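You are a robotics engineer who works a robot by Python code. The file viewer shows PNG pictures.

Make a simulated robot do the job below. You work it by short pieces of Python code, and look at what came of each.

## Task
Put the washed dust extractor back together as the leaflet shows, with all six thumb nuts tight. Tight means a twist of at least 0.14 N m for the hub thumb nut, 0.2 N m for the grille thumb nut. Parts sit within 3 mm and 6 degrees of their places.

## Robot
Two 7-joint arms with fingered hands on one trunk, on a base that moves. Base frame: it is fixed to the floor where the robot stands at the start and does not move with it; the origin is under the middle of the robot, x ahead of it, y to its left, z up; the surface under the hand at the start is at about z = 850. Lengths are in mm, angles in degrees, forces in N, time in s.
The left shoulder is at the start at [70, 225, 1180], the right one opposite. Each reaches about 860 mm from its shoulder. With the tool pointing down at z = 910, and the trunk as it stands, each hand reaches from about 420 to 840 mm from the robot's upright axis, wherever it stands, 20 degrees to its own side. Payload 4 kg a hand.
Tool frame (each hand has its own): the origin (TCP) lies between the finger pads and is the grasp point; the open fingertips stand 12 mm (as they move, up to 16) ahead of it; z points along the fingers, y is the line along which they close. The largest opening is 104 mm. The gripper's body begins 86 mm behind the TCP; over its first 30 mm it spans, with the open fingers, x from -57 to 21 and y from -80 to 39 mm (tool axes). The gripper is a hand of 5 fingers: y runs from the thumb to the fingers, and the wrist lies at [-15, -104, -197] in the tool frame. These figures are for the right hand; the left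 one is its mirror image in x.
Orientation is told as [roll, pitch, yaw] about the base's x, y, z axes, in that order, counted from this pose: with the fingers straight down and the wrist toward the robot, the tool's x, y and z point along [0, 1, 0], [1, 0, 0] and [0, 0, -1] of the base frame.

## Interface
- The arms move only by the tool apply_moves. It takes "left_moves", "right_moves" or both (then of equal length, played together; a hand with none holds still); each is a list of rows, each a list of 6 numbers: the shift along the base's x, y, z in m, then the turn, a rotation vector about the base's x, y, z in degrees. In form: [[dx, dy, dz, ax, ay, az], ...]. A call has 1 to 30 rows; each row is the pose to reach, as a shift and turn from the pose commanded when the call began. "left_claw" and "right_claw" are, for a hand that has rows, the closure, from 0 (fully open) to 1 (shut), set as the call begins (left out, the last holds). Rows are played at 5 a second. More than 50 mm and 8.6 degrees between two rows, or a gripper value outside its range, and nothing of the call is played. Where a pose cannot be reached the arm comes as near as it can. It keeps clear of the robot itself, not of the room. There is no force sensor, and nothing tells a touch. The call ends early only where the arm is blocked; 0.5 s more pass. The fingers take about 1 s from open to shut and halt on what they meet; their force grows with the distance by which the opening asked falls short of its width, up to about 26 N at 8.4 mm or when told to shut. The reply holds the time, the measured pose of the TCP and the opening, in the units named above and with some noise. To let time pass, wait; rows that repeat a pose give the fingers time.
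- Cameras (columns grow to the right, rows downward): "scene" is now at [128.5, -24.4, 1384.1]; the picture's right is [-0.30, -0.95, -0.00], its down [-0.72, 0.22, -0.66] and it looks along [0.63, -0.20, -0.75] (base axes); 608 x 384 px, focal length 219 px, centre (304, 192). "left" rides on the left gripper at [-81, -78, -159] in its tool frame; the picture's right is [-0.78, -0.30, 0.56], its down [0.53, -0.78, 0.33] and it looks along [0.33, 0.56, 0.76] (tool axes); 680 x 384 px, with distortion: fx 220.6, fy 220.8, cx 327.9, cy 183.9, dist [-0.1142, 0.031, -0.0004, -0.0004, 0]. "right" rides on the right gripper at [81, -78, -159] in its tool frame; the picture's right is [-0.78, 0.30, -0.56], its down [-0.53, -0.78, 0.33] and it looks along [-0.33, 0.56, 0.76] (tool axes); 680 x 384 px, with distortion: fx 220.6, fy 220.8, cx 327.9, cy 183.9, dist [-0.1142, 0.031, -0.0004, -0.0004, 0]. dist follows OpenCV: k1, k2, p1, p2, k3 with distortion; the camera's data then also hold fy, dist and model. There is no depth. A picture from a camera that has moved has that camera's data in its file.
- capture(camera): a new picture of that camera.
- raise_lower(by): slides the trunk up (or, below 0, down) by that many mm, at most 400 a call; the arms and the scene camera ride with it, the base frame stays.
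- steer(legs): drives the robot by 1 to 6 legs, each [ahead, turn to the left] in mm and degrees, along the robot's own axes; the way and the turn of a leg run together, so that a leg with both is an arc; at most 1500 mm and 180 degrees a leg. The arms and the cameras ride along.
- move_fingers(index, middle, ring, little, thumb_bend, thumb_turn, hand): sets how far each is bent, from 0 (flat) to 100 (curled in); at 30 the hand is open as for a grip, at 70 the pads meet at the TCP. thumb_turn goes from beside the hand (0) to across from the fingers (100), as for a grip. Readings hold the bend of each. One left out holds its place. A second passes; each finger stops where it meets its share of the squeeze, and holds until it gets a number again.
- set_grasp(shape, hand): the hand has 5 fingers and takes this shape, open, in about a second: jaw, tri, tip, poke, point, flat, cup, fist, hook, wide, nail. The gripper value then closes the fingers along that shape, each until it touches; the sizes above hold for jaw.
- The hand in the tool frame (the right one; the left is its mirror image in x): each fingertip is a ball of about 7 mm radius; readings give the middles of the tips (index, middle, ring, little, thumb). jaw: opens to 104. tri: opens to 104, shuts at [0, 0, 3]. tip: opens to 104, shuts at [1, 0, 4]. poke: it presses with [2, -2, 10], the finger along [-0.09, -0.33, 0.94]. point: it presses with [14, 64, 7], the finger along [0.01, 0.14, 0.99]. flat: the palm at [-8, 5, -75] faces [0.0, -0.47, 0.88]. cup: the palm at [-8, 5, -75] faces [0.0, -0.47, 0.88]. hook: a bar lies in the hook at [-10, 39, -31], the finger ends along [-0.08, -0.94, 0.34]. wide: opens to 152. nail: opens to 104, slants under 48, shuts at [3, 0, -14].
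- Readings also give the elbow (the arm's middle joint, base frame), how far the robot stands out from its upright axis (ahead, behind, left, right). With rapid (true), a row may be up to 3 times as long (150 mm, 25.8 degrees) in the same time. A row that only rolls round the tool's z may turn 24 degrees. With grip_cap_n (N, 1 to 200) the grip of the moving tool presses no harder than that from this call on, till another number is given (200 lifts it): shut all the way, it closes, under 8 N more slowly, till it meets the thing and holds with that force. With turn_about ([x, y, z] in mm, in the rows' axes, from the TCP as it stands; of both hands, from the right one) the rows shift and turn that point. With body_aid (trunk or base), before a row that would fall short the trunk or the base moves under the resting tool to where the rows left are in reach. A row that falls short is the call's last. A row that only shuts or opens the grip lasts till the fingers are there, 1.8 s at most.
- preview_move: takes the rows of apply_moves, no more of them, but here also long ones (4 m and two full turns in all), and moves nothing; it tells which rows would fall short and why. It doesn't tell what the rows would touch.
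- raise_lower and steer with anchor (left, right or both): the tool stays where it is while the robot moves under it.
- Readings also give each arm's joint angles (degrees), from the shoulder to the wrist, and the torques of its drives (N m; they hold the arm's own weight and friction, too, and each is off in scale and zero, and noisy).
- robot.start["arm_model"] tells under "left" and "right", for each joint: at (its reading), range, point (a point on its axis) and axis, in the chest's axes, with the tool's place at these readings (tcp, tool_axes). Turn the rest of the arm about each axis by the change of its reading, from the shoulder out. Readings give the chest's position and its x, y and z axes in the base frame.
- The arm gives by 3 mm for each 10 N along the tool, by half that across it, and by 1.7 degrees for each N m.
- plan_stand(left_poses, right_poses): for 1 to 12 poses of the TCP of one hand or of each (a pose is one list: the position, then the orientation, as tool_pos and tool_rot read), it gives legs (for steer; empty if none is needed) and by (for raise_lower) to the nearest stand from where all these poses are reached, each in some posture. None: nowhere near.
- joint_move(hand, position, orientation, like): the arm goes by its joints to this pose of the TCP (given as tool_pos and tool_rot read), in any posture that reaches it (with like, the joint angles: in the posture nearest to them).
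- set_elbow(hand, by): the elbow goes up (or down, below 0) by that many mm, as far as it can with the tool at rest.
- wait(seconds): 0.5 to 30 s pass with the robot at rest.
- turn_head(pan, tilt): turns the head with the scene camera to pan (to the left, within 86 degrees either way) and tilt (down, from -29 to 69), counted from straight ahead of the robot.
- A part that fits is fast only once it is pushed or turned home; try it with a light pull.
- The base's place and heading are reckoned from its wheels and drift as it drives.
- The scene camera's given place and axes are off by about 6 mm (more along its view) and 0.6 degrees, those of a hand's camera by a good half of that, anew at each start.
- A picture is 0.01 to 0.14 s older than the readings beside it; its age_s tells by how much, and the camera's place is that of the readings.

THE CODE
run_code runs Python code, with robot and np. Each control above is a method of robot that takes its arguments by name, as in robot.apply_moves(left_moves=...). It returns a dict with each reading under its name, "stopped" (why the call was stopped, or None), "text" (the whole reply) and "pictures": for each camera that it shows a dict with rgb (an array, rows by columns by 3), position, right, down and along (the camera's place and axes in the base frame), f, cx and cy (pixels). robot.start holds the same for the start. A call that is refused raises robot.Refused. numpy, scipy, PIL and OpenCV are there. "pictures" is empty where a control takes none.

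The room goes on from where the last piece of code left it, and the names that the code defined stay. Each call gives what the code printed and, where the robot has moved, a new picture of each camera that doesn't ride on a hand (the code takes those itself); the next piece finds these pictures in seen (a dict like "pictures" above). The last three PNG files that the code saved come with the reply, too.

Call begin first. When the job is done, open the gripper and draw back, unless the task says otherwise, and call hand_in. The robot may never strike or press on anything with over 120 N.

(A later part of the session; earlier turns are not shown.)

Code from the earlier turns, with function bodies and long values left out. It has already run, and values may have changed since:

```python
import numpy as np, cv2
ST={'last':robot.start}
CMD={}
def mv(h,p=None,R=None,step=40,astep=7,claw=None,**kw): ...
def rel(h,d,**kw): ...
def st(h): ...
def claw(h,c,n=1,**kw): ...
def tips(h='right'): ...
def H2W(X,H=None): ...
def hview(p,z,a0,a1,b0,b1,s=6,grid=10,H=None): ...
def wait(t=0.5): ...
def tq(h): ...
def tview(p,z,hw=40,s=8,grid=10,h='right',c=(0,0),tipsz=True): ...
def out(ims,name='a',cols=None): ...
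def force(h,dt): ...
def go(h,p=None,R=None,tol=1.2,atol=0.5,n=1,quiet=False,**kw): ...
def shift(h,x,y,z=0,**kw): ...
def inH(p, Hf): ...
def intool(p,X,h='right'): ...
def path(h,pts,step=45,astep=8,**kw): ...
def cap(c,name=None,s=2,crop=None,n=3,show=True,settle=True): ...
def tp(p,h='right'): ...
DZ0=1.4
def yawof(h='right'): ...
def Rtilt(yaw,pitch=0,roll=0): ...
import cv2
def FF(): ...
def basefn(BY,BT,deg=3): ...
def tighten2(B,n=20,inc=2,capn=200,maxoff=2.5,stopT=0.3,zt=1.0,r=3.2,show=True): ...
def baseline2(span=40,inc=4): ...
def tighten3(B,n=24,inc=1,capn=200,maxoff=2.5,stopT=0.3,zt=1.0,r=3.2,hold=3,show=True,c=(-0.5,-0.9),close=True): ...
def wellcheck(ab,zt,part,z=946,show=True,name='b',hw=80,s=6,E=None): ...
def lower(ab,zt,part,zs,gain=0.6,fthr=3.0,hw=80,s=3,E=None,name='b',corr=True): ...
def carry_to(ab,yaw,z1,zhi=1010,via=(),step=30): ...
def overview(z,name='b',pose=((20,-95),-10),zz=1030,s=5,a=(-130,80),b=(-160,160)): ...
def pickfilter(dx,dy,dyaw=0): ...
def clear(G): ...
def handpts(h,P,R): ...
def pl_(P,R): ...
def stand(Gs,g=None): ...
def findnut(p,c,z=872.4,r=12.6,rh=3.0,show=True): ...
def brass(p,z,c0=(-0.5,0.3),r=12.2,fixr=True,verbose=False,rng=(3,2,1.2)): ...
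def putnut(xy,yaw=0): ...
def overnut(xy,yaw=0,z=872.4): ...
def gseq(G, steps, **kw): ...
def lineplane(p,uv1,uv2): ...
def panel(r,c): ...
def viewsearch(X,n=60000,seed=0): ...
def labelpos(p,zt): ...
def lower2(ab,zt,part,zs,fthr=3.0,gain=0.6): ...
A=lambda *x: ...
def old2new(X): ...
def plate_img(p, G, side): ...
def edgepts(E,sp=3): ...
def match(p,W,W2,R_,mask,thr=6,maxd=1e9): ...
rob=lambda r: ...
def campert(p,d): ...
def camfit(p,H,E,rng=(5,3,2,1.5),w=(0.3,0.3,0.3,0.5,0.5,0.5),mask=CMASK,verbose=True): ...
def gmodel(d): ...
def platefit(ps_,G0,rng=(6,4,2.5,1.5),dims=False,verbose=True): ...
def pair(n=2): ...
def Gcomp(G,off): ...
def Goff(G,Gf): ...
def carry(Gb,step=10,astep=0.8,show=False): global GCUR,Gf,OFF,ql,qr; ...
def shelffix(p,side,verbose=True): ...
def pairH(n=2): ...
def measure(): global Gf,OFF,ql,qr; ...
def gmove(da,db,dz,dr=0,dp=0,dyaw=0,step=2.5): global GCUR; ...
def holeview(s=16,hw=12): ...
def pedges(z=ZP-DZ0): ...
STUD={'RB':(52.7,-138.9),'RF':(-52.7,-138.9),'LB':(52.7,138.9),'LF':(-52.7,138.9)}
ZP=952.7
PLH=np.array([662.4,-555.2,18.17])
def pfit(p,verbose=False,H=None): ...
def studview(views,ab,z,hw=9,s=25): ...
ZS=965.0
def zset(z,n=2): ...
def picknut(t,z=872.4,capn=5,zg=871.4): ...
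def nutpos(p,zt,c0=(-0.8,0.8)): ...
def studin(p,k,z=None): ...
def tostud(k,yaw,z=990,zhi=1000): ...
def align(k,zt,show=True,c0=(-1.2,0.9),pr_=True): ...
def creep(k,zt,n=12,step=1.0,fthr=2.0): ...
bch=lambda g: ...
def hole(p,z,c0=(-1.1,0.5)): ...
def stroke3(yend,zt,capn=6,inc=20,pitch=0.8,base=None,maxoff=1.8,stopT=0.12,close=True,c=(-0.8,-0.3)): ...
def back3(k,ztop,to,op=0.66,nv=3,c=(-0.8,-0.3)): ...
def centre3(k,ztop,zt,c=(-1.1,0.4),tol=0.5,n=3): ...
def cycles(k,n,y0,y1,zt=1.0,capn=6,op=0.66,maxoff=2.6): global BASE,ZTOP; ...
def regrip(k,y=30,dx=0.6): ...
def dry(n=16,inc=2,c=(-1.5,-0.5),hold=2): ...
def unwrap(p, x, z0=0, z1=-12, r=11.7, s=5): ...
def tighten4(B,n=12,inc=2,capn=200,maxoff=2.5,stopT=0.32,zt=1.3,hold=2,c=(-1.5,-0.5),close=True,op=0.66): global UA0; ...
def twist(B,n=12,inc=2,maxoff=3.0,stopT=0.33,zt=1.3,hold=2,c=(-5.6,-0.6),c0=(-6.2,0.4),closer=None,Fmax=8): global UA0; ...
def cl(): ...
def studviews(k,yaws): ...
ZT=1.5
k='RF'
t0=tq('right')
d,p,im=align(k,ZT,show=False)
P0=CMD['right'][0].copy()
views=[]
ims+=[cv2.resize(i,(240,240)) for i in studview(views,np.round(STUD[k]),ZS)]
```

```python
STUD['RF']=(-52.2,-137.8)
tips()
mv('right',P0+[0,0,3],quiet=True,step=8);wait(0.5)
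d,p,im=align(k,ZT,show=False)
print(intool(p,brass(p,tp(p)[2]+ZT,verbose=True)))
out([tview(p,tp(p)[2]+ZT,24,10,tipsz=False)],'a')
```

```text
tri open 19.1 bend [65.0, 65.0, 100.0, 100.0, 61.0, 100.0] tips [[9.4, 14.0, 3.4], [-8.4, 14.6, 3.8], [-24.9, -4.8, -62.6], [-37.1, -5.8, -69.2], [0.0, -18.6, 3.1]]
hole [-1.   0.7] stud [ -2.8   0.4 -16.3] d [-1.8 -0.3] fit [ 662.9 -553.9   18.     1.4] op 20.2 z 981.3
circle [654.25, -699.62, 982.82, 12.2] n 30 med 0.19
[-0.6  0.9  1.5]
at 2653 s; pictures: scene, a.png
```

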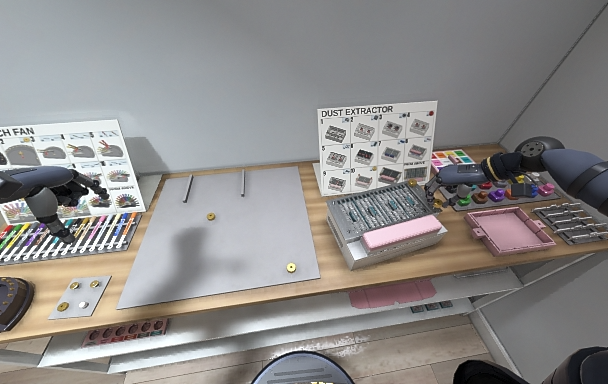

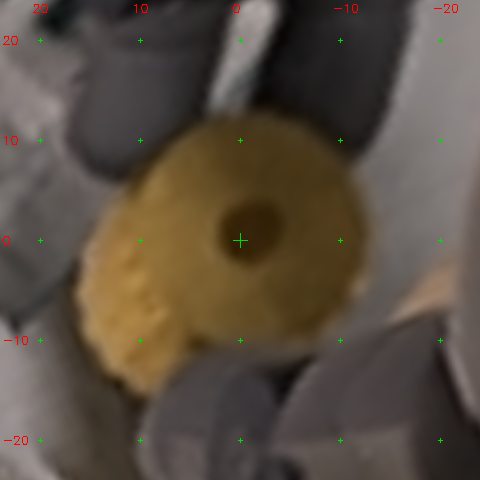

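```python
def tomat(xy,yaw=0):
    P=CMD['right'][0];y0=yawof()
    path('right',[([P[0],P[1],1005],[0,0,y0]),([xy[0],xy[1],1005],[0,0,yaw]),([xy[0],xy[1],915],[0,0,yaw])],step=18,astep=4)
tomat([680,-260],0)
go('right',[680,-260,880],Rtilt(0),step=12)
p=cap('right');out([tview(p,tp(p)[2]+ZT,24,10,tipsz=False)],'a');tips()
```

```text
right t 2660.3 pos [ 676.8 -259.7  916. ] rot [0.1 0.2 0.1] err [-3.2  0.3  1. ] aerr [0.1 0.2 0.1] open 18.8 q [ 72.  15. -90.  95.  35. -84.  88.]
right t 2662.3 pos [ 679.2 -259.4  880.8] rot [0.1 0.2 0. ] err [-0.8  0.6  0.8] aerr [ 0.1  0.2 -0. ] open 18.8 q [ 69.  15. -93.  92.  32. -81.  89.]
tri open 18.8 bend [64.0, 65.0, 100.0, 100.0, 62.0, 100.0] tips [[9.4, 14.7, 4.3], [-8.9, 13.5, 4.0], [-24.9, -4.8, -62.6], [-37.1, -5.8, -69.2], [0.5, -17.2, 2.6]]
at 2663 s; pictures: scene, a.png
```

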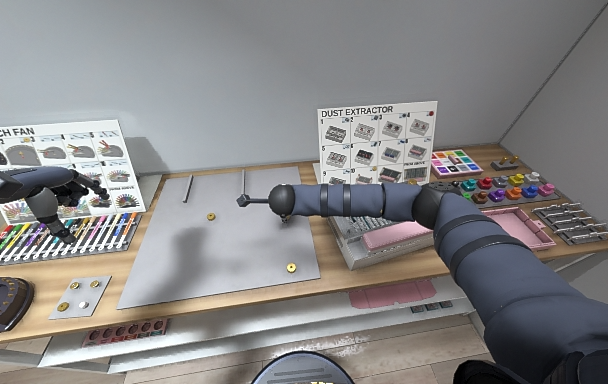

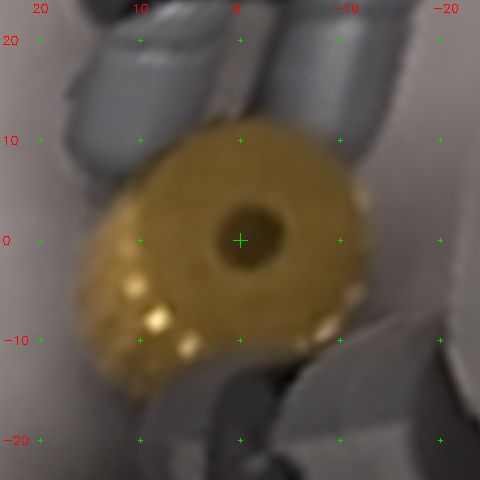

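```python
shift('right',0,0,-6,step=3,quiet=True);p=zset(871.8);print(tp(p))
claw('right',0.62,4);rel('right',[0,0,8],step=4,quiet=True)
p=cap('right');t=intool(p,brass(p,872.4,verbose=True));print(t)
p=picknut(t); out([tview(p,tp(p)[2]+ZT,24,10,tipsz=False)],'a',cols=2)
```

```text
[ 679.3 -259.8  872.6]
circle [678.16, -259.14, 872.4, 12.2] n 35 med 0.09
[-0.5 -0.5 -7.9]
[-0.1 -1.2 -5.3]
tcp [ 678.4 -258.9  870.8] [ 0.3 -0.   1.6]
tri open 18.0 bend [64.0, 65.0, 100.0, 100.0, 61.0, 100.0] tips [[8.5, 14.5, 3.7], [-8.6, 14.4, 3.9], [-24.8, -5.9, -63.5], [-36.2, -5.6, -68.5], [0.5, -19.0, 3.6]]
tri open 18.0 bend [64.0, 65.0, 100.0, 100.0, 61.0, 100.0] tips [[8.5, 14.5, 3.7], [-8.6, 14.4, 3.9], [-25.1, -4.6, -64.7], [-36.6, -6.0, -68.8], [0.5, -19.0, 3.6]]
circle [676.54, -259.37, 890.41, 12.2] n 35 med 0.19
[ 0.4 -1.5  1. ]
at 2677 s; pictures: scene, a.png
```

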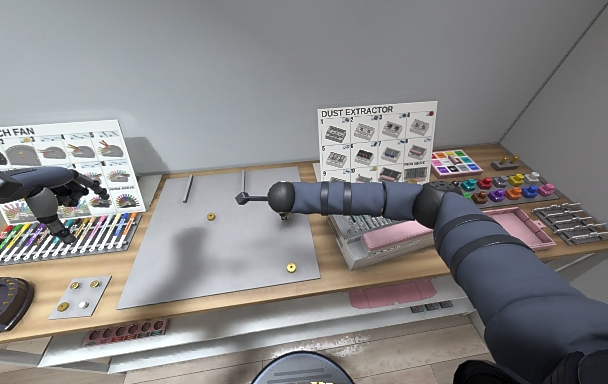

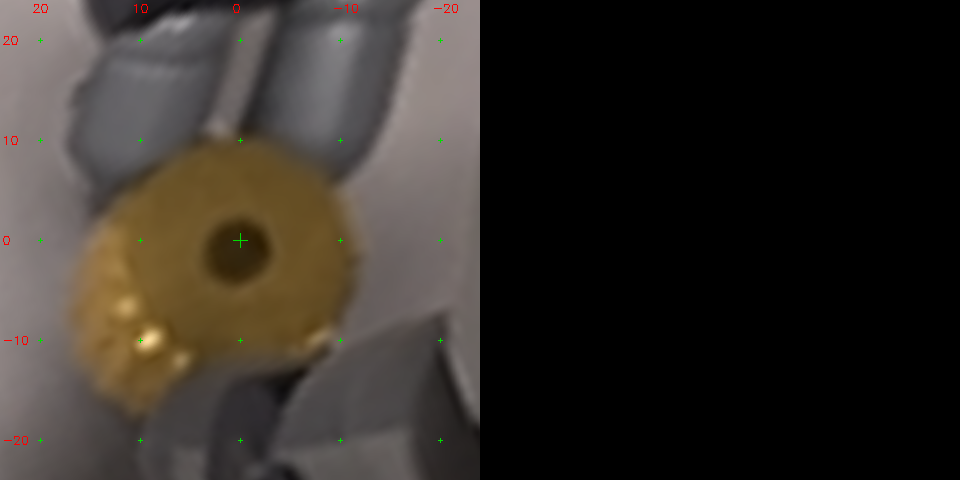

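```python
shift('right',0,0,-12,step=4,quiet=True);wait(0.5);p=cap('right');print(tp(p),intool(p,hole(p,tp(p)[2]+ZT)))
p=zset(874.0);print(tp(p),intool(p,hole(p,tp(p)[2]+ZT)))
claw('right',0.62,4);rel('right',[0,0,6],step=4,quiet=True)
p=cap('right');t=intool(p,brass(p,872.4,verbose=True));print(t)
shift('right',t[0]+0.5,t[1]+0.2,872.5-tp(p)[2],step=4,quiet=True)
p=zset(871.5);print('tcp',tp(p),intool(p,hole(p,872.4)))
claw('right',1.0,6,grip_cap_n=5);tips();p=cap('right');print('closed',tp(p),intool(p,hole(p,872.4)))
for i in range(3):
    rel('right',[0,0,3],step=3,quiet=True);p=cap('right');print(tp(p),intool(p,hole(p,tp(p)[2]+1.0)))
tips();out([tview(p,tp(p)[2]+1.0,24,10,tipsz=False)],'a',cols=2)
```

```text
[ 678.6 -259.5  880.1] [ 0.1 -1.2  1.5]
[ 678.1 -258.9  872.9] [ 0.2 -1.4  1.5]
circle [678.05, -259.33, 872.4, 12.2] n 35 med 0.18
[ 0.4 -0.  -7.3]
tcp [ 678.3 -258.2  871.1] [-1.1 -0.3  1.3]
tri open 17.2 bend [64.0, 65.0, 100.0, 100.0, 62.0, 100.0] tips [[9.5, 15.0, 4.9], [-8.8, 13.6, 3.8], [-24.5, -4.7, -63.5], [-36.8, -7.0, -68.3], [0.1, -19.1, 3.0]]
closed [ 678.2 -259.1  872.6] [-0.4 -0.1 -0.2]
[ 678.3 -258.2  876.3] [-0.  -0.8  1. ]
[ 679.5 -257.8  878.1] [-0.1 -1.   1. ]
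[ 679.5 -257.9  881.5] [ 0.2 -0.8  1. ]
tri open 17.9 bend [64.0, 65.0, 100.0, 100.0, 61.0, 100.0] tips [[9.5, 15.0, 4.9], [-8.8, 13.6, 3.8], [-25.1, -4.9, -63.2], [-36.3, -4.7, -69.0], [1.8, -18.2, 3.0]]
at 2693 s; pictures: scene, a.png
```

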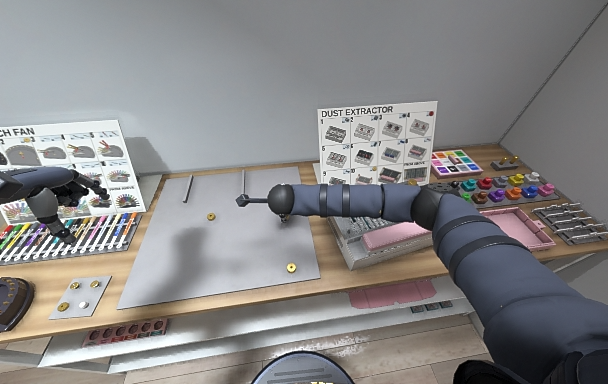

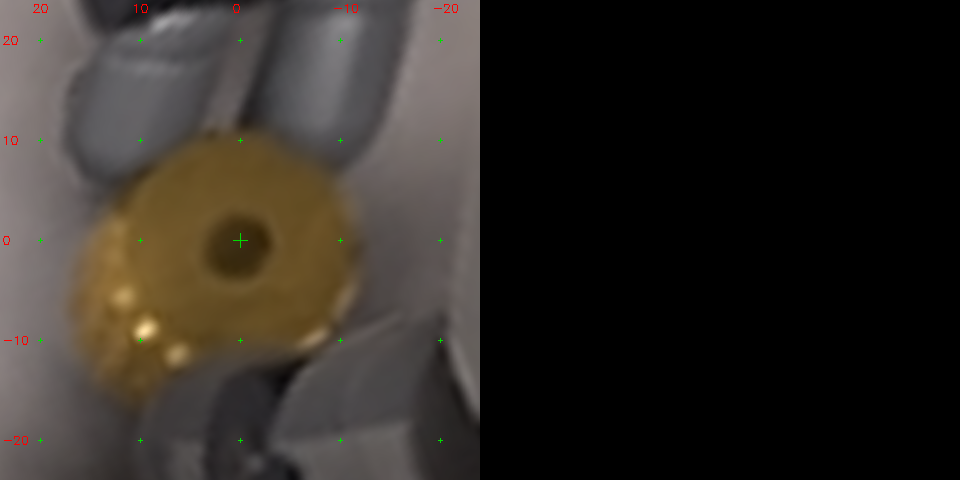

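```python
ZT=-0.8
tostud(k,60)
wait(0.5);d,p,_=align(k,ZT,c0=(-0.8,0.1))
shift('right',*(0.7*d),984-tp(p)[2],quiet=True,step=4);wait(0.5)
d,p,_=align(k,ZT,c0=(-0.8,0.1))
shift('right',*(0.6*d),981.5-tp(p)[2],quiet=True,step=4);wait(0.5)
d,p,im=align(k,ZT,c0=(-0.8,0.1))
shift('right',*(0.6*d),0,quiet=True,step=4);wait(0.5)
d,p,im=align(k,ZT,c0=(-0.8,0.1));out([im],'a')
```

```text
right t 2700.7 pos [ 656.3 -703.   990.5] rot [ 0.1 -0.1 60.3] err [ 0.5 -0.6  0.5] aerr [0.1 0.  0.3] open 17.2 q [ 68.  81. -74.  90. 117. -60. -56.]
hole [-0.5  0. ] stud [  0.9   1.  -25.4] d [1.4 1. ] fit [ 662.3 -554.1   18.2    1.4] op 15.3 z 990.4
hole [-0.5 -0.2] stud [ -0.5  -2.2 -18.4] d [-0. -2.] fit [ 660.8 -555.6   18.     1.4] op 15.3 z 983.4
hole [-0.5 -0.2] stud [ -1.    1.9 -17.4] d [-0.5  2.1] fit [ 661.8 -553.5   18.     1.4] op 15.3 z 982.4
hole [-0.4 -0.8] stud [ -1.2  -1.2 -16.3] d [-0.9 -0.5] fit [ 661.6 -554.8   18.2    1.4] op 14.8 z 981.3
at 2706 s; pictures: scene, a.png
```

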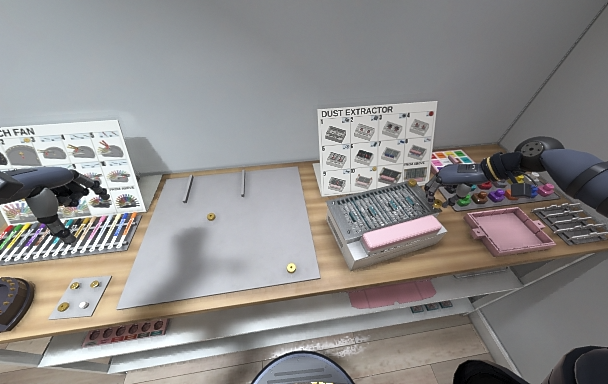

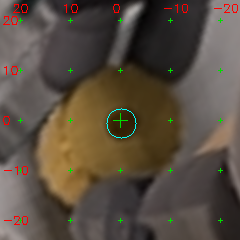

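```python
tips();wait(0.5);tips();d,p,im=align(k,ZT,c0=(-0.5,-0.5));out([tview(p,tp(p)[2]+ZT,24,10,tipsz=False)],'a');st('right')
```

```text
tri open 14.8 bend [64.0, 65.0, 100.0, 100.0, 62.0, 100.0] tips [[8.5, 14.6, 4.6], [-7.2, 13.6, 4.2], [-25.1, -4.9, -63.2], [-36.3, -4.7, -69.0], [1.2, -19.1, 3.0]]
tri open 14.4 bend [64.0, 65.0, 100.0, 100.0, 63.0, 100.0] tips [[8.5, 14.6, 4.6], [-7.2, 13.6, 4.2], [-25.1, -4.9, -63.2], [-36.3, -4.7, -69.0], [1.2, -19.1, 3.0]]
hole [-0.3 -0.9] stud [ -1.2  -1.2 -16.3] d [-0.9 -0.3] fit [ 661.6 -554.8   18.2    1.4] op 14.4 z 981.3
right t 2707.5 pos [ 653.4 -700.1  981.5] rot [ 0.1 -0.1 60.2] err [-2.2  1.3 -0.2] aerr [0.1 0.  0.2] open 14.4 q [ 67.  81. -75.  90. 117. -59. -56.]
at 2708 s; pictures: scene, a.png
```

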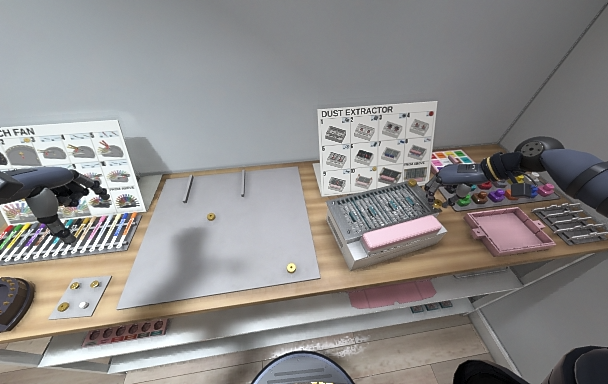

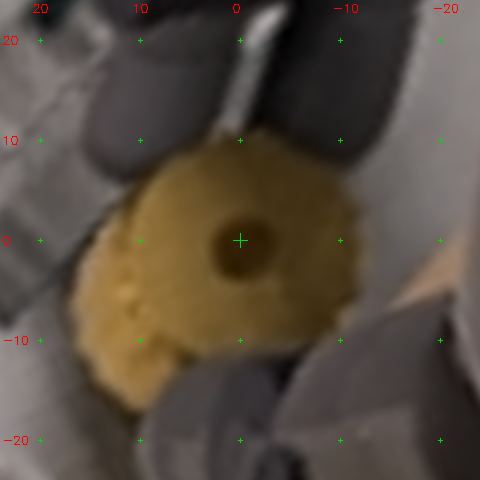

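```python
W=H2W((22,-85,0),PLH)
mv('right',[W[0],W[1],982],step=16,quiet=True)
mv('right',[W[0],W[1],970],step=6,quiet=True);tips()
p=cap('right');print(tp(p));out([tview(p,tp(p)[2]+ZT,24,10,tipsz=False),p['rgb']],'a',cols=2)
```

```text
tri open 16.2 bend [64.0, 65.0, 100.0, 100.0, 62.0, 100.0] tips [[8.9, 14.2, 4.4], [-7.2, 13.6, 4.2], [-25.1, -4.9, -63.2], [-36.3, -4.7, -69.0], [1.2, -19.1, 3.0]]
[ 707.4 -628.8  968.2]
at 2711 s; pictures: scene, a.png
```

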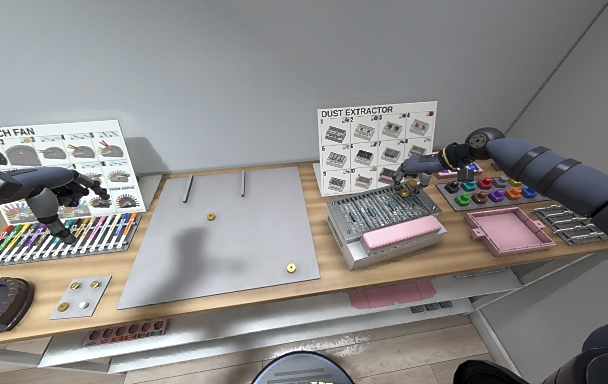

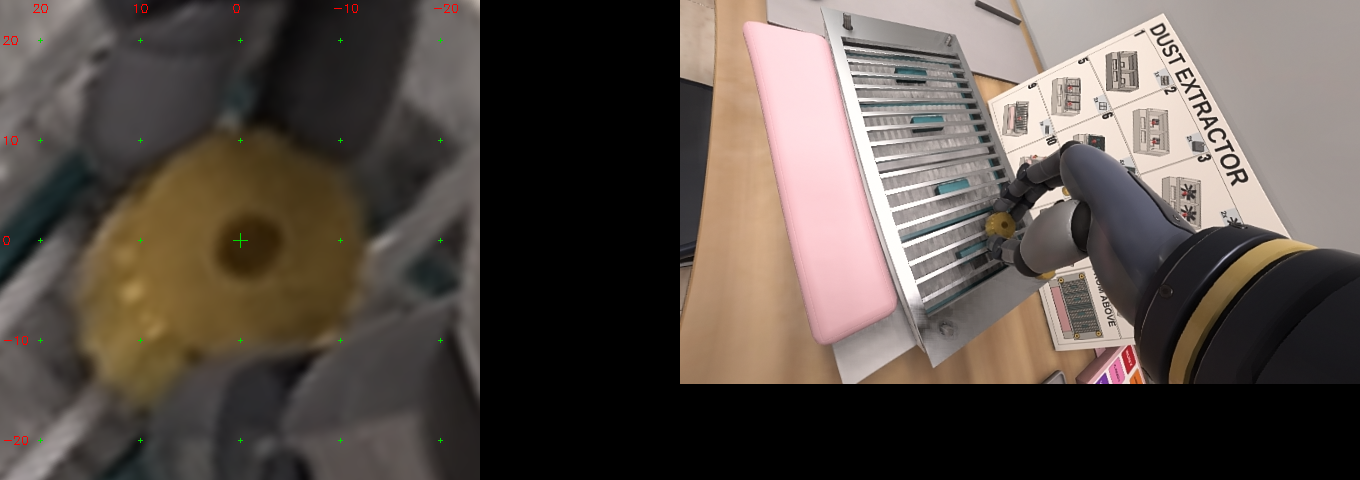

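```python
p=zset(966.0);print(tp(p));tips()
claw('right',0.62,4);rel('right',[0,0,3],quiet=True);wait(0.5)
p=cap('right');Hf=pfit(p,True);zt=ZP+12.4+Hf[3]-DZ0;x=hole(p,zt,(-0.5,0));print(tp(p),intool(p,x),inH(p,Hf) if False else '')
out([tview(p,zt,30,8),hview(p,ZP+Hf[3]-DZ0,-18,62,-125,-45,s=6,grid=10,H=Hf)],'a',cols=2)
```

```text
[ 707.9 -628.8  967.4]
tri open 15.6 bend [64.0, 64.0, 100.0, 100.0, 62.0, 100.0] tips [[9.2, 13.7, 3.5], [-9.6, 14.0, 3.7], [-25.1, -4.9, -63.2], [-36.3, -4.7, -69.0], [-0.1, -17.9, 3.2]]
fit [662.41, -554.19, 18.18, 1.45] n 197 inl 179 med 0.12
[ 708.2 -627.7  968.4] [-0.8 -1.6 -3.2]
at 2716 s; pictures: scene, a.png
```

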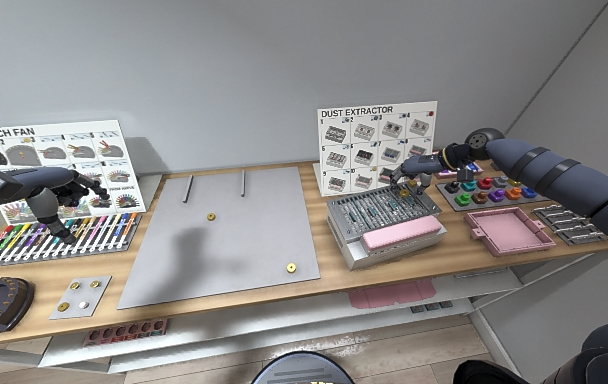

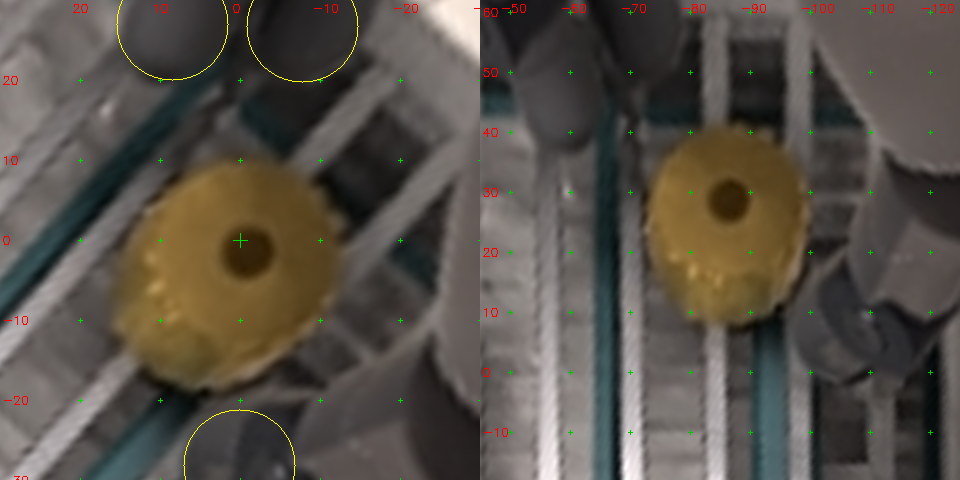

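```python
def nutin(p):
    Hf=pfit(p);zt=ZP+12.4+Hf[3]-DZ0;return intool(p,hole(p,zt,(-0.7,0)))
for i in range(4):
    p=cap('right');t=nutin(p);e=t-[-0.9,0.2,1.3];print(np.round(t,1),tp(p))
    if np.hypot(*e[:2])<0.7 and abs(e[2])<0.5: break
    shift('right',*(0.5*e[:2]),0.8*e[2],step=3,quiet=True);wait(0.5)
tips()
```

```text
[-0.9 -1.6 -3.2] [ 708.2 -627.7  968.4]
[-0.6 -1.7 -0. ] [ 708.5 -628.6  965.2]
[-0.8 -0.3  1. ] [ 707.8 -629.   964.3]
tri open 37.7 bend [54.0, 55.0, 95.0, 96.0, 56.0, 100.0] tips [[8.5, 27.0, 4.4], [-7.7, 26.7, 4.2], [-24.6, -6.9, -56.3], [-35.6, -7.8, -60.9], [0.1, -28.1, 2.6]]
at 2720 s; pictures: scene
```

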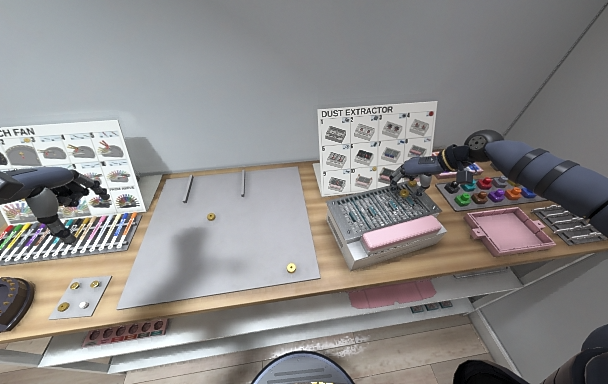

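```python
claw('right',1.0,6,grip_cap_n=5);tips();p=cap('right');t=nutin(p);print(t,tp(p));ZT=round(t[2],1);ims=[tview(p,tp(p)[2]+ZT,24,8,tipsz=False)]
for i in range(3):
    rel('right',[0,0,3 if i<2 else 14],step=4,quiet=True);p=cap('right');print(tp(p),intool(p,hole(p,tp(p)[2]+ZT)))
tips();ims.append(tview(p,tp(p)[2]+ZT,24,8,tipsz=False));out(ims,'a',cols=2)
```

```text
tri open 17.0 bend [64.0, 64.0, 100.0, 100.0, 62.0, 100.0] tips [[9.1, 13.7, 3.9], [-8.9, 15.2, 4.3], [-25.5, -5.9, -61.9], [-36.0, -5.9, -67.6], [-0.2, -18.5, 2.7]]
[-1.7 -0.1  1.1] [ 707.9 -629.   964.2]
[ 708.2 -629.   967. ] [-1.7 -0.1  1.1]
[ 708.8 -630.   970.1] [-1.7 -0.1  1.1]
[ 708.1 -630.   984.1] [-1.1 -0.1  1.1]
tri open 16.0 bend [65.0, 64.0, 100.0, 100.0, 63.0, 100.0] tips [[8.9, 13.6, 3.8], [-8.2, 15.3, 4.2], [-24.9, -5.6, -64.5], [-37.1, -6.2, -69.4], [-0.5, -18.0, 2.6]]
at 2726 s; pictures: scene, a.png
```

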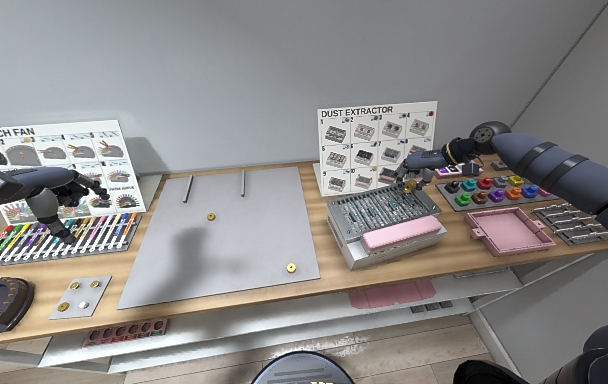

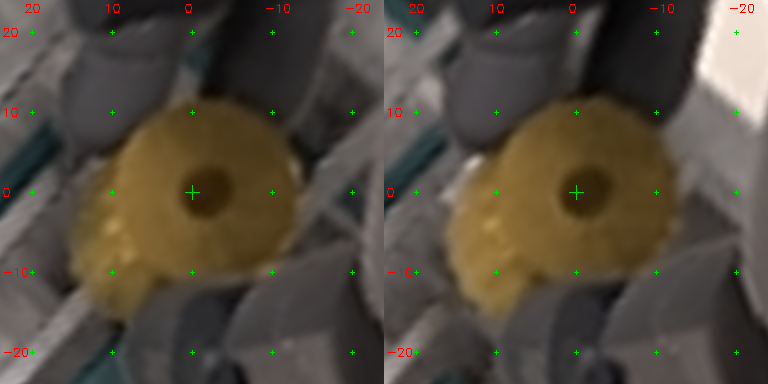

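```python
W=H2W((*STUD[k],0),PLH)
mv('right',[W[0]+2,W[1]+3,983],step=14,quiet=True);wait(0.5)
for i in range(5):
    d,p,im=align(k,ZT,show=False,c0=(-1.1,0))
    if np.hypot(*d)<0.5 and tp(p)[2]<979.5: break
    shift('right',*(0.45*d),-min(1.5,max(0,tp(p)[2]-978.5)),quiet=True);wait(0.5)
out([im],'a')
```

```text
hole [-1.  0.] stud [ -0.7  -3.1 -17.9] d [ 0.3 -3.2] fit [ 662.7 -553.5   18.     1.4] op 16.0 z 982.9
hole [-1.1  0.1] stud [ -0.6  -1.4 -16.2] d [ 0.5 -1.6] fit [ 662.5 -554.2   18.1    1.4] op 15.9 z 981.2
hole [-1.   0.1] stud [ -0.4  -2.8 -14.6] d [ 0.6 -2.9] fit [ 661.9 -555.5   18.     1.4] op 15.9 z 979.6
hole [-1.1  0.1] stud [ -0.4   0.2 -13.9] d [0.7 0.1] fit [ 661.9 -553.4   18.1    1.4] op 15.9 z 979.0
hole [-1.1  0.2] stud [ -1.3  -0.1 -12.6] d [-0.2 -0.3] fit [ 662.3 -553.4   18.1    1.4] op 15.9 z 977.6
at 2735 s; pictures: scene, a.png
```

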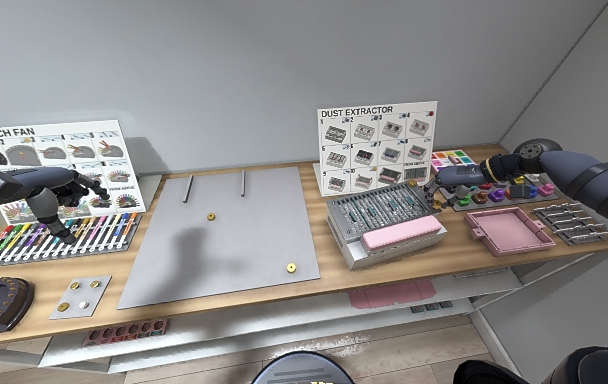

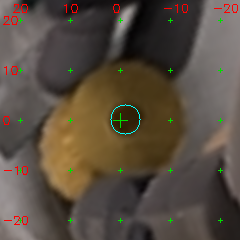

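```python
for dx,dy in [(0,0),(0,2),(0,-2),(1.5,1),(-1.5,1),(0,3)]:
    pfit(p,True,H=PLH+np.array([dx,dy,0]))
pfit(p);print(CMD['right'][0],tp(p))
```

```text
fit [662.26, -553.42, 18.07, 1.4] n 126 inl 116 med 0.11
fit [662.27, -553.41, 18.08, 1.4] n 126 inl 116 med 0.11
fit [662.26, -553.41, 18.08, 1.4] n 126 inl 116 med 0.11
fit [662.27, -553.41, 18.08, 1.4] n 126 inl 116 med 0.11
fit [662.25, -553.43, 18.06, 1.4] n 127 inl 117 med 0.11
fit [662.28, -553.42, 18.08, 1.4] n 126 inl 116 med 0.11
[ 655.3 -701.9  978.4] [ 654.3 -699.9  977.6]
at 2735 s; pictures: none, as the robot has not moved
```

```python
def creep2(k,zt,n=10,step=0.9,fthr=2.0,zfree=None,g=0.35):
    ims=[];hist=[tq('right')];d=np.zeros(2)
    for i in range(n):
        ok=np.hypot(*d)<0.8 or CMD['right'][0][2]<973
        shift('right',*np.clip(g*d,-0.7,0.7),-step if ok else 0,quiet=True)
        d,p,im=align(k,zt,show=False,c0=(-1.1,0));ims.append(im)
        ref=np.median(hist[-4:],0);t=tq('right');F=force('right',t-ref);hist.append(t);print('   F',np.round(F,1),'cmd',round(CMD['right'][0][2],1))
        if F[2]>fthr or np.linalg.norm(F)>2*fthr+1: break
    out(ims[-16:],'a',cols=8);return p
p=creep2(k,ZT,n=7)
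```

```text
hole [-1.1  0.1] stud [ -1.2  -0.2 -12.4] d [-0.1 -0.3] fit [ 662.3 -553.5   18.1    1.4] op 15.9 z 977.4
   F [-0.5 -0.1  0.8] cmd 977.5
hole [-1.   0.2] stud [ -0.8  -1.3 -10.5] d [ 0.2 -1.5] fit [ 662.1 -555.2   18.     1.4] op 15.9 z 975.5
   F [ 0.5  0.3 -0.5] cmd 976.6
hole [-1.   0.2] stud [ -0.7  -1.2 -10.5] d [ 0.3 -1.4] fit [ 662.1 -555.2   18.     1.4] op 15.9 z 975.5
   F [ 0.2  0.2 -0.1] cmd 976.6
hole [-1.1  0.2] stud [ -0.5   0.  -11. ] d [ 0.6 -0.2] fit [ 662.  -554.3   18.1    1.4] op 15.9 z 976.0
   F [-0.   0.8  0.3] cmd 976.6
hole [-1.1  0.3] stud [-1.5  0.5 -9.7] d [-0.4  0.2] fit [ 661.7 -554.3   18.1    1.4] op 16.4 z 974.6
   F [0.6 0.3 0.1] cmd 975.7
hole [-1.1  0.4] stud [-0.8  1.5 -9.1] d [0.3 1.1] fit [ 663.6 -553.9   18.1    1.4] op 16.4 z 974.1
   F [0.1 0.1 0.3] cmd 974.8
hole [-1.1  0.4] stud [-0.8  1.3 -9.1] d [0.4 0.9] fit [ 663.5 -553.9   18.1    1.4] op 16.4 z 974.1
   F [ 0.2  0.2 -0.3] cmd 974.8
at 2742 s; pictures: scene, a.png
```

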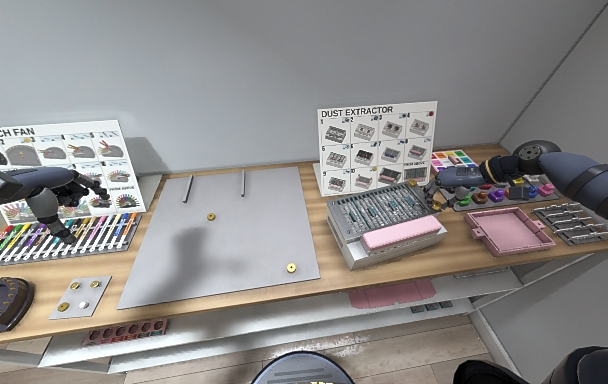

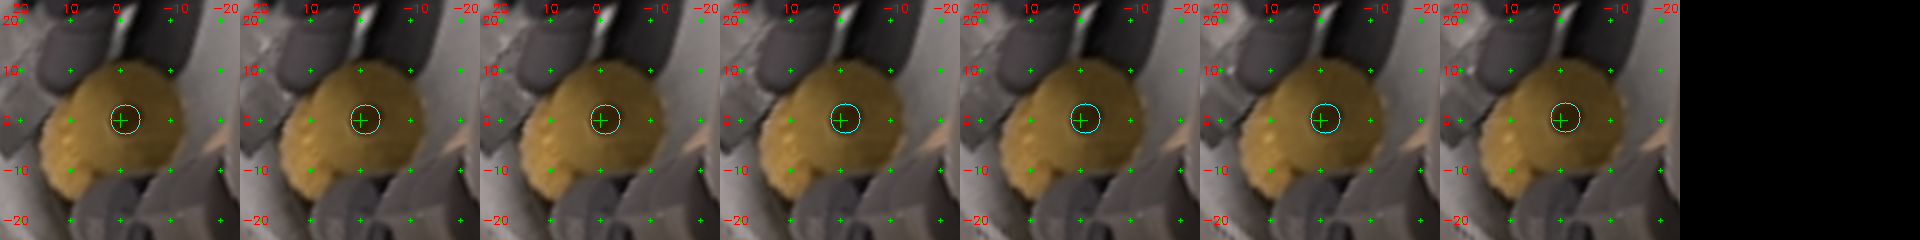

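```python
shift('right',0.1,0.3,-0.9,quiet=True)
p=creep2(k,ZT,n=9,fthr=1.8)
```

```text
hole [-1.1  0.3] stud [-0.7 -1.2 -6.7] d [ 0.5 -1.5] fit [ 661.4 -554.9   18.     1.4] op 16.4 z 971.7
   F [-0.3 -0.4  0.1] cmd 973.0
hole [-1.1  0.5] stud [-0.4 -1.  -6.7] d [ 0.7 -1.5] fit [ 661.4 -554.9   18.     1.4] op 16.4 z 971.7
   F [-0.1  1.5  0. ] cmd 973.0
hole [-1.1  0.5] stud [-1.3 -0.6 -7.3] d [-0.2 -1.1] fit [ 661.8 -555.8   18.     1.4] op 16.4 z 972.3
   F [ 0.4  1.3 -0.2] cmd 973.0
hole [-1.1  0.7] stud [-1.  -0.6 -7.3] d [ 0.1 -1.3] fit [ 661.7 -555.6   17.9    1.4] op 16.4 z 972.3
   F [ 0.6  1.1 -0.2] cmd 973.0
hole [-1.1  0.9] stud [-1.2  0.6 -7.7] d [-0.1 -0.3] fit [ 661.7 -555.5   18.     1.4] op 16.4 z 972.7
   F [1.4 0.8 0. ] cmd 973.0
hole [-1.2  1.5] stud [-1.2  1.1 -7.5] d [ 0.  -0.4] fit [ 661.9 -555.3   18.1    1.4] op 16.3 z 972.5
   F [1.4 1.5 0.9] cmd 972.1
hole [-1.3  1.6] stud [-1.2  1.2 -7.3] d [ 0.1 -0.4] fit [ 661.6 -554.6   18.     1.4] op 17.4 z 972.3
   F [1.  0.5 1.1] cmd 971.2
hole [-1.2  1.7] stud [-1.6  0.1 -6. ] d [-0.5 -1.6] fit [ 661.7 -556.2   18.2    1.4] op 18.1 z 971.0
   F [0.7 1.1 1.1] cmd 970.3
hole [-1.2  1.8] stud [-1.4  0.5 -5.5] d [-0.2 -1.4] fit [ 661.6 -556.    18.1    1.4] op 18.1 z 970.5
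   F [0.4 0.8 0.8] cmd 969.4
at 2750 s; pictures: scene, a.png
```

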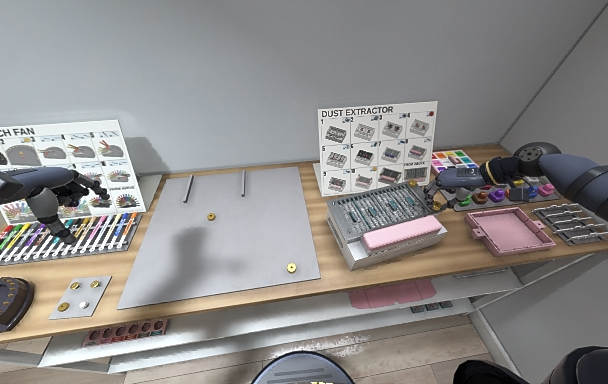

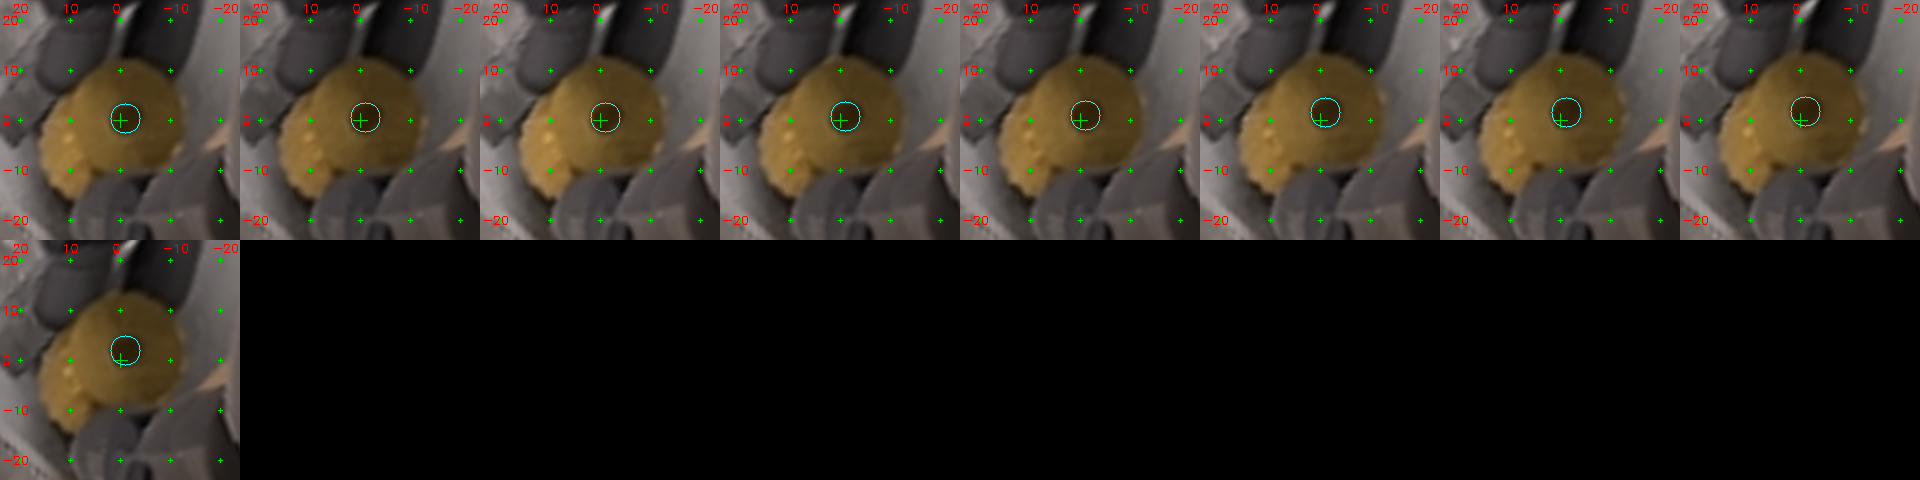

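```python
def settle_on(k,zt,c=(-1.1,0.2),n=8,step=0.8,zstop=966.9,g=0.5):
    ims=[];t0=tq('right');p=cap('right');h=intool(p,hole(p,tp(p)[2]+zt))[:2]
    for i in range(n):
        e=h-np.array(c);dn=step if (np.hypot(*e)<1.0 and tp(p)[2]>zstop) else 0
        if dn==0 and np.hypot(*e)<0.6: break
        shift('right',*np.clip(g*e,-.8,.8),-dn,quiet=True)
        p=cap('right');h=intool(p,hole(p,tp(p)[2]+zt,h))[:2];F=force('right',tq('right')-t0)
        print(np.round(h,1),'z',round(tp(p)[2],1),'cmd',round(CMD['right'][0][2],1),'F',np.round(F,1),'op',ST['last']['right_opening'],'stud',np.round(studin(p,k),1))
        ims.append(tview(p,tp(p)[2]+zt,24,5,tipsz=False))
        if F[2]>3: break
    out(ims,'a',cols=8)
settle_on(k,ZT,n=10,zstop=967.0)
```

```text
[-1.2  1.6] z 970.4 cmd 969.4 F [-0.2 -1.1 -0.4] op 18.2 stud [-1.6 -0.  -5.3]
[-1.3  1.4] z 969.7 cmd 969.4 F [-0.3 -2.6 -0.4] op 18.1 stud [-1.8 -0.  -4.7]
[-1.3  1. ] z 970.2 cmd 969.4 F [-1.8 -3.3 -1.2] op 18.1 stud [-1.6  0.5 -5.2]
[-1.2  0.9] z 969.1 cmd 968.6 F [-1.6 -2.  -1.4] op 18.1 stud [-1.   1.  -4.1]
[-1.3  0.8] z 967.6 cmd 967.8 F [-1.9 -2.9 -1.7] op 18.1 stud [-0.8  0.7 -2.6]
[-0.9  0.5] z 966.5 cmd 967.0 F [-2.4 -3.1 -2.2] op 18.1 stud [-1.  -0.4 -1.5]
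at 2757 s; pictures: scene, a.png
```

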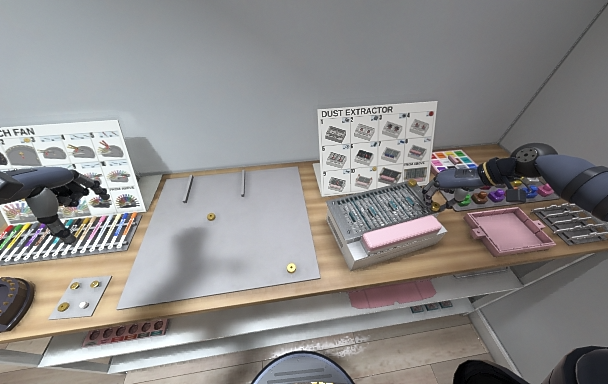

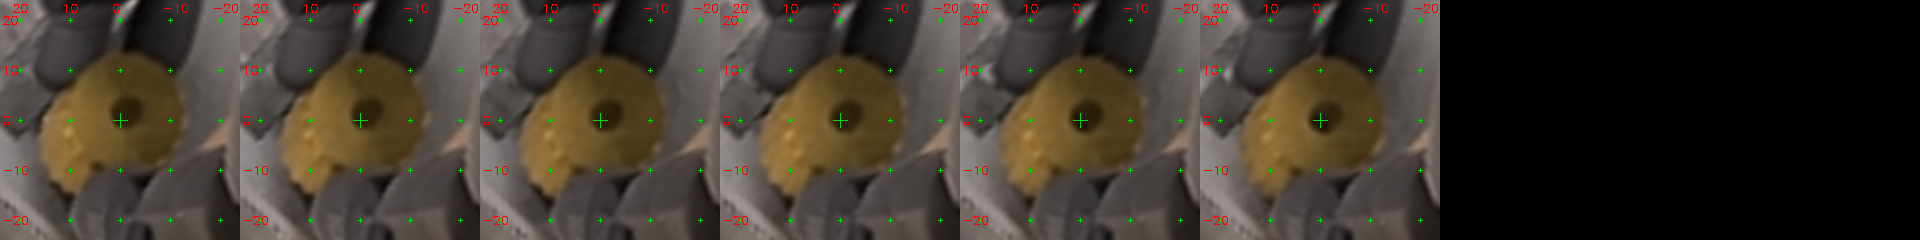

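```python
t0=tq('right')
for i in range(3):
    shift('right',0,0,-0.7,quiet=True);p=cap('right');h=intool(p,hole(p,tp(p)[2]+ZT))[:2];F=force('right',tq('right')-t0)
    print(np.round(h,1),'z',round(tp(p)[2],1),'cmd',round(CMD['right'][0][2],1),'F',np.round(F,1),'op',ST['last']['right_opening'])
    if F[2]>1.8:break
tips();out([tview(p,tp(p)[2]+ZT,24,10,tipsz=False)],'a')
```

```text
[-1.3  0.6] z 966.1 cmd 966.3 F [ 0.  -0.5  2.1] op 18.2
tri open 18.2 bend [65.0, 64.0, 100.0, 100.0, 62.0, 100.0] tips [[9.5, 14.6, 3.8], [-8.7, 14.7, 4.1], [-24.9, -5.6, -64.5], [-37.1, -6.2, -69.4], [1.1, -17.6, 2.8]]
at 2758 s; pictures: scene, a.png
```

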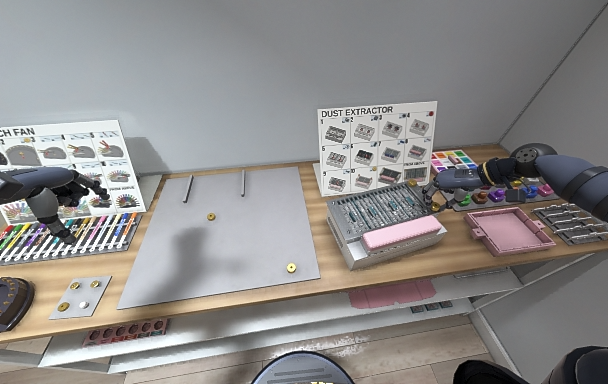

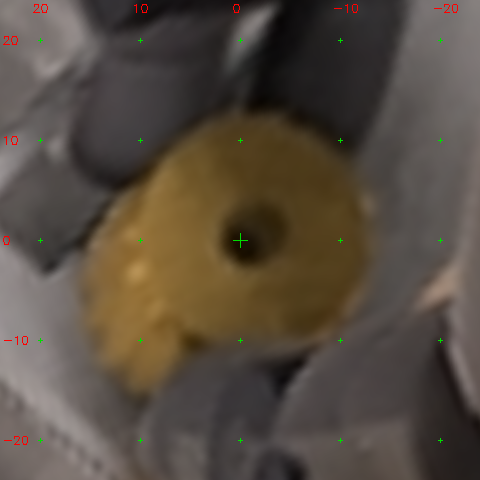

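```python
Hf=pfit(p);im=hview(p,959,-110,-20,-170,-80,s=6,grid=10,H=Hf);out([im],'b')
rec0,ims,why=stroke3(-100,1.6,close=False,maxoff=2.4);out(ims,'a',cols=8)
```

```text
(-1.1,0.4) |40 o18 (-0.8,0.0)  |20 o18 (-0.9,-0.1)  |0 o18 (-0.1,0.1)  |-20 o18 (-0.4,-0.6)  |-40 o18 (-1.2,-0.5)  |-60 o18 (-1.0,-0.8)  |-80 o18 (-1.2,-0.5)  |-100 o16 (-0.8,-0.2)  None
at 2766 s; pictures: scene, b.png, a.png
```

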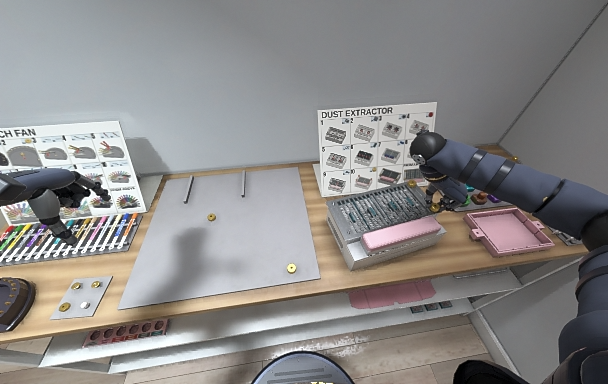

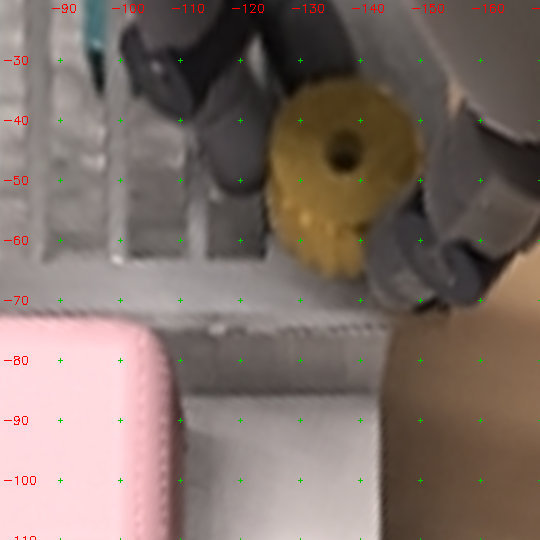

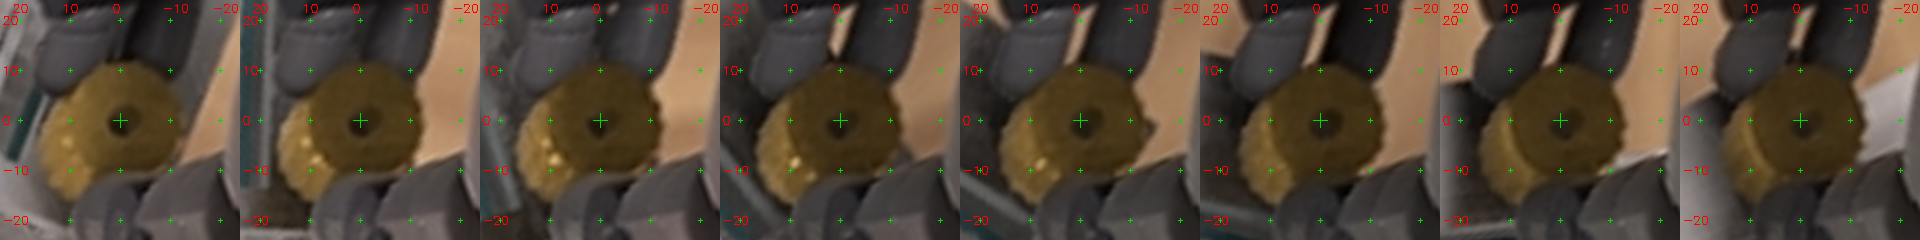

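```python
X,ims=back3(k,967.8,60)
ZTOP=X[2];BASE=rec0;RECS=[rec0]
why=cycles(k,3,60,-100)
```

```text
nut top [ -52.9 -137.1  968.2] [0.3, 0.7, 0.5]
centre err [ 0.4 -0.1  0.5]
(-1.4,0.4) |40 o15 (-1.8,-0.0) 0.00 |20 o16 (-2.1,0.0) -0.01 |0 o15 (-1.5,0.4) 0.01 |-20 o15 (-1.8,0.3) 0.07 |-40 o15 (-2.2,0.1) -0.10 |-60 o16 (-1.9,0.3) -0.02 |-80 o16 (-1.6,0.2) -0.10 |-100 o16 (-1.7,0.1) -0.09 None
nut top [ -52.3 -136.9  968.2] [0.7, 0.4, 0.5]
centre err [-0.3  0.7 -0.5]
(-1.1,1.0) |40 o18 (0.2,0.5) 0.04 |20 o18 (-0.1,0.2) -0.01 |0 o18 (0.5,0.5) 0.03 |-20 o18 (0.7,-0.2) 0.05 |-40 o18 (0.0,-0.1) 0.02 |-60 o18 (-0.3,-0.7) -0.04 |-80 o18 (-0.1,0.2) 0.03 |-100 o19 (0.3,0.5) 0.10 None
nut top [ -52.7 -136.7  967.4] [0.5, 0.1, 0.4]
centre err [ 0.5 -0.8  0.5]
(-0.2,0.5) |40 o16 (-0.1,0.4) 0.06 |20 o16 (0.7,0.6) -0.04 |0 o18 (1.6,0.8) -0.01 |-20 o18 (0.6,-1.3) -0.02 |-40 o17 (0.4,-1.1) 0.07 |-60 o16 (0.6,-1.7) -0.01 |-80 o16 (0.5,-2.5) -0.01 drift
nut top [ -53.3 -137.8  966.6] [0.7, 0.3, 0.9]
at 2834 s; pictures: scene, a.png
```

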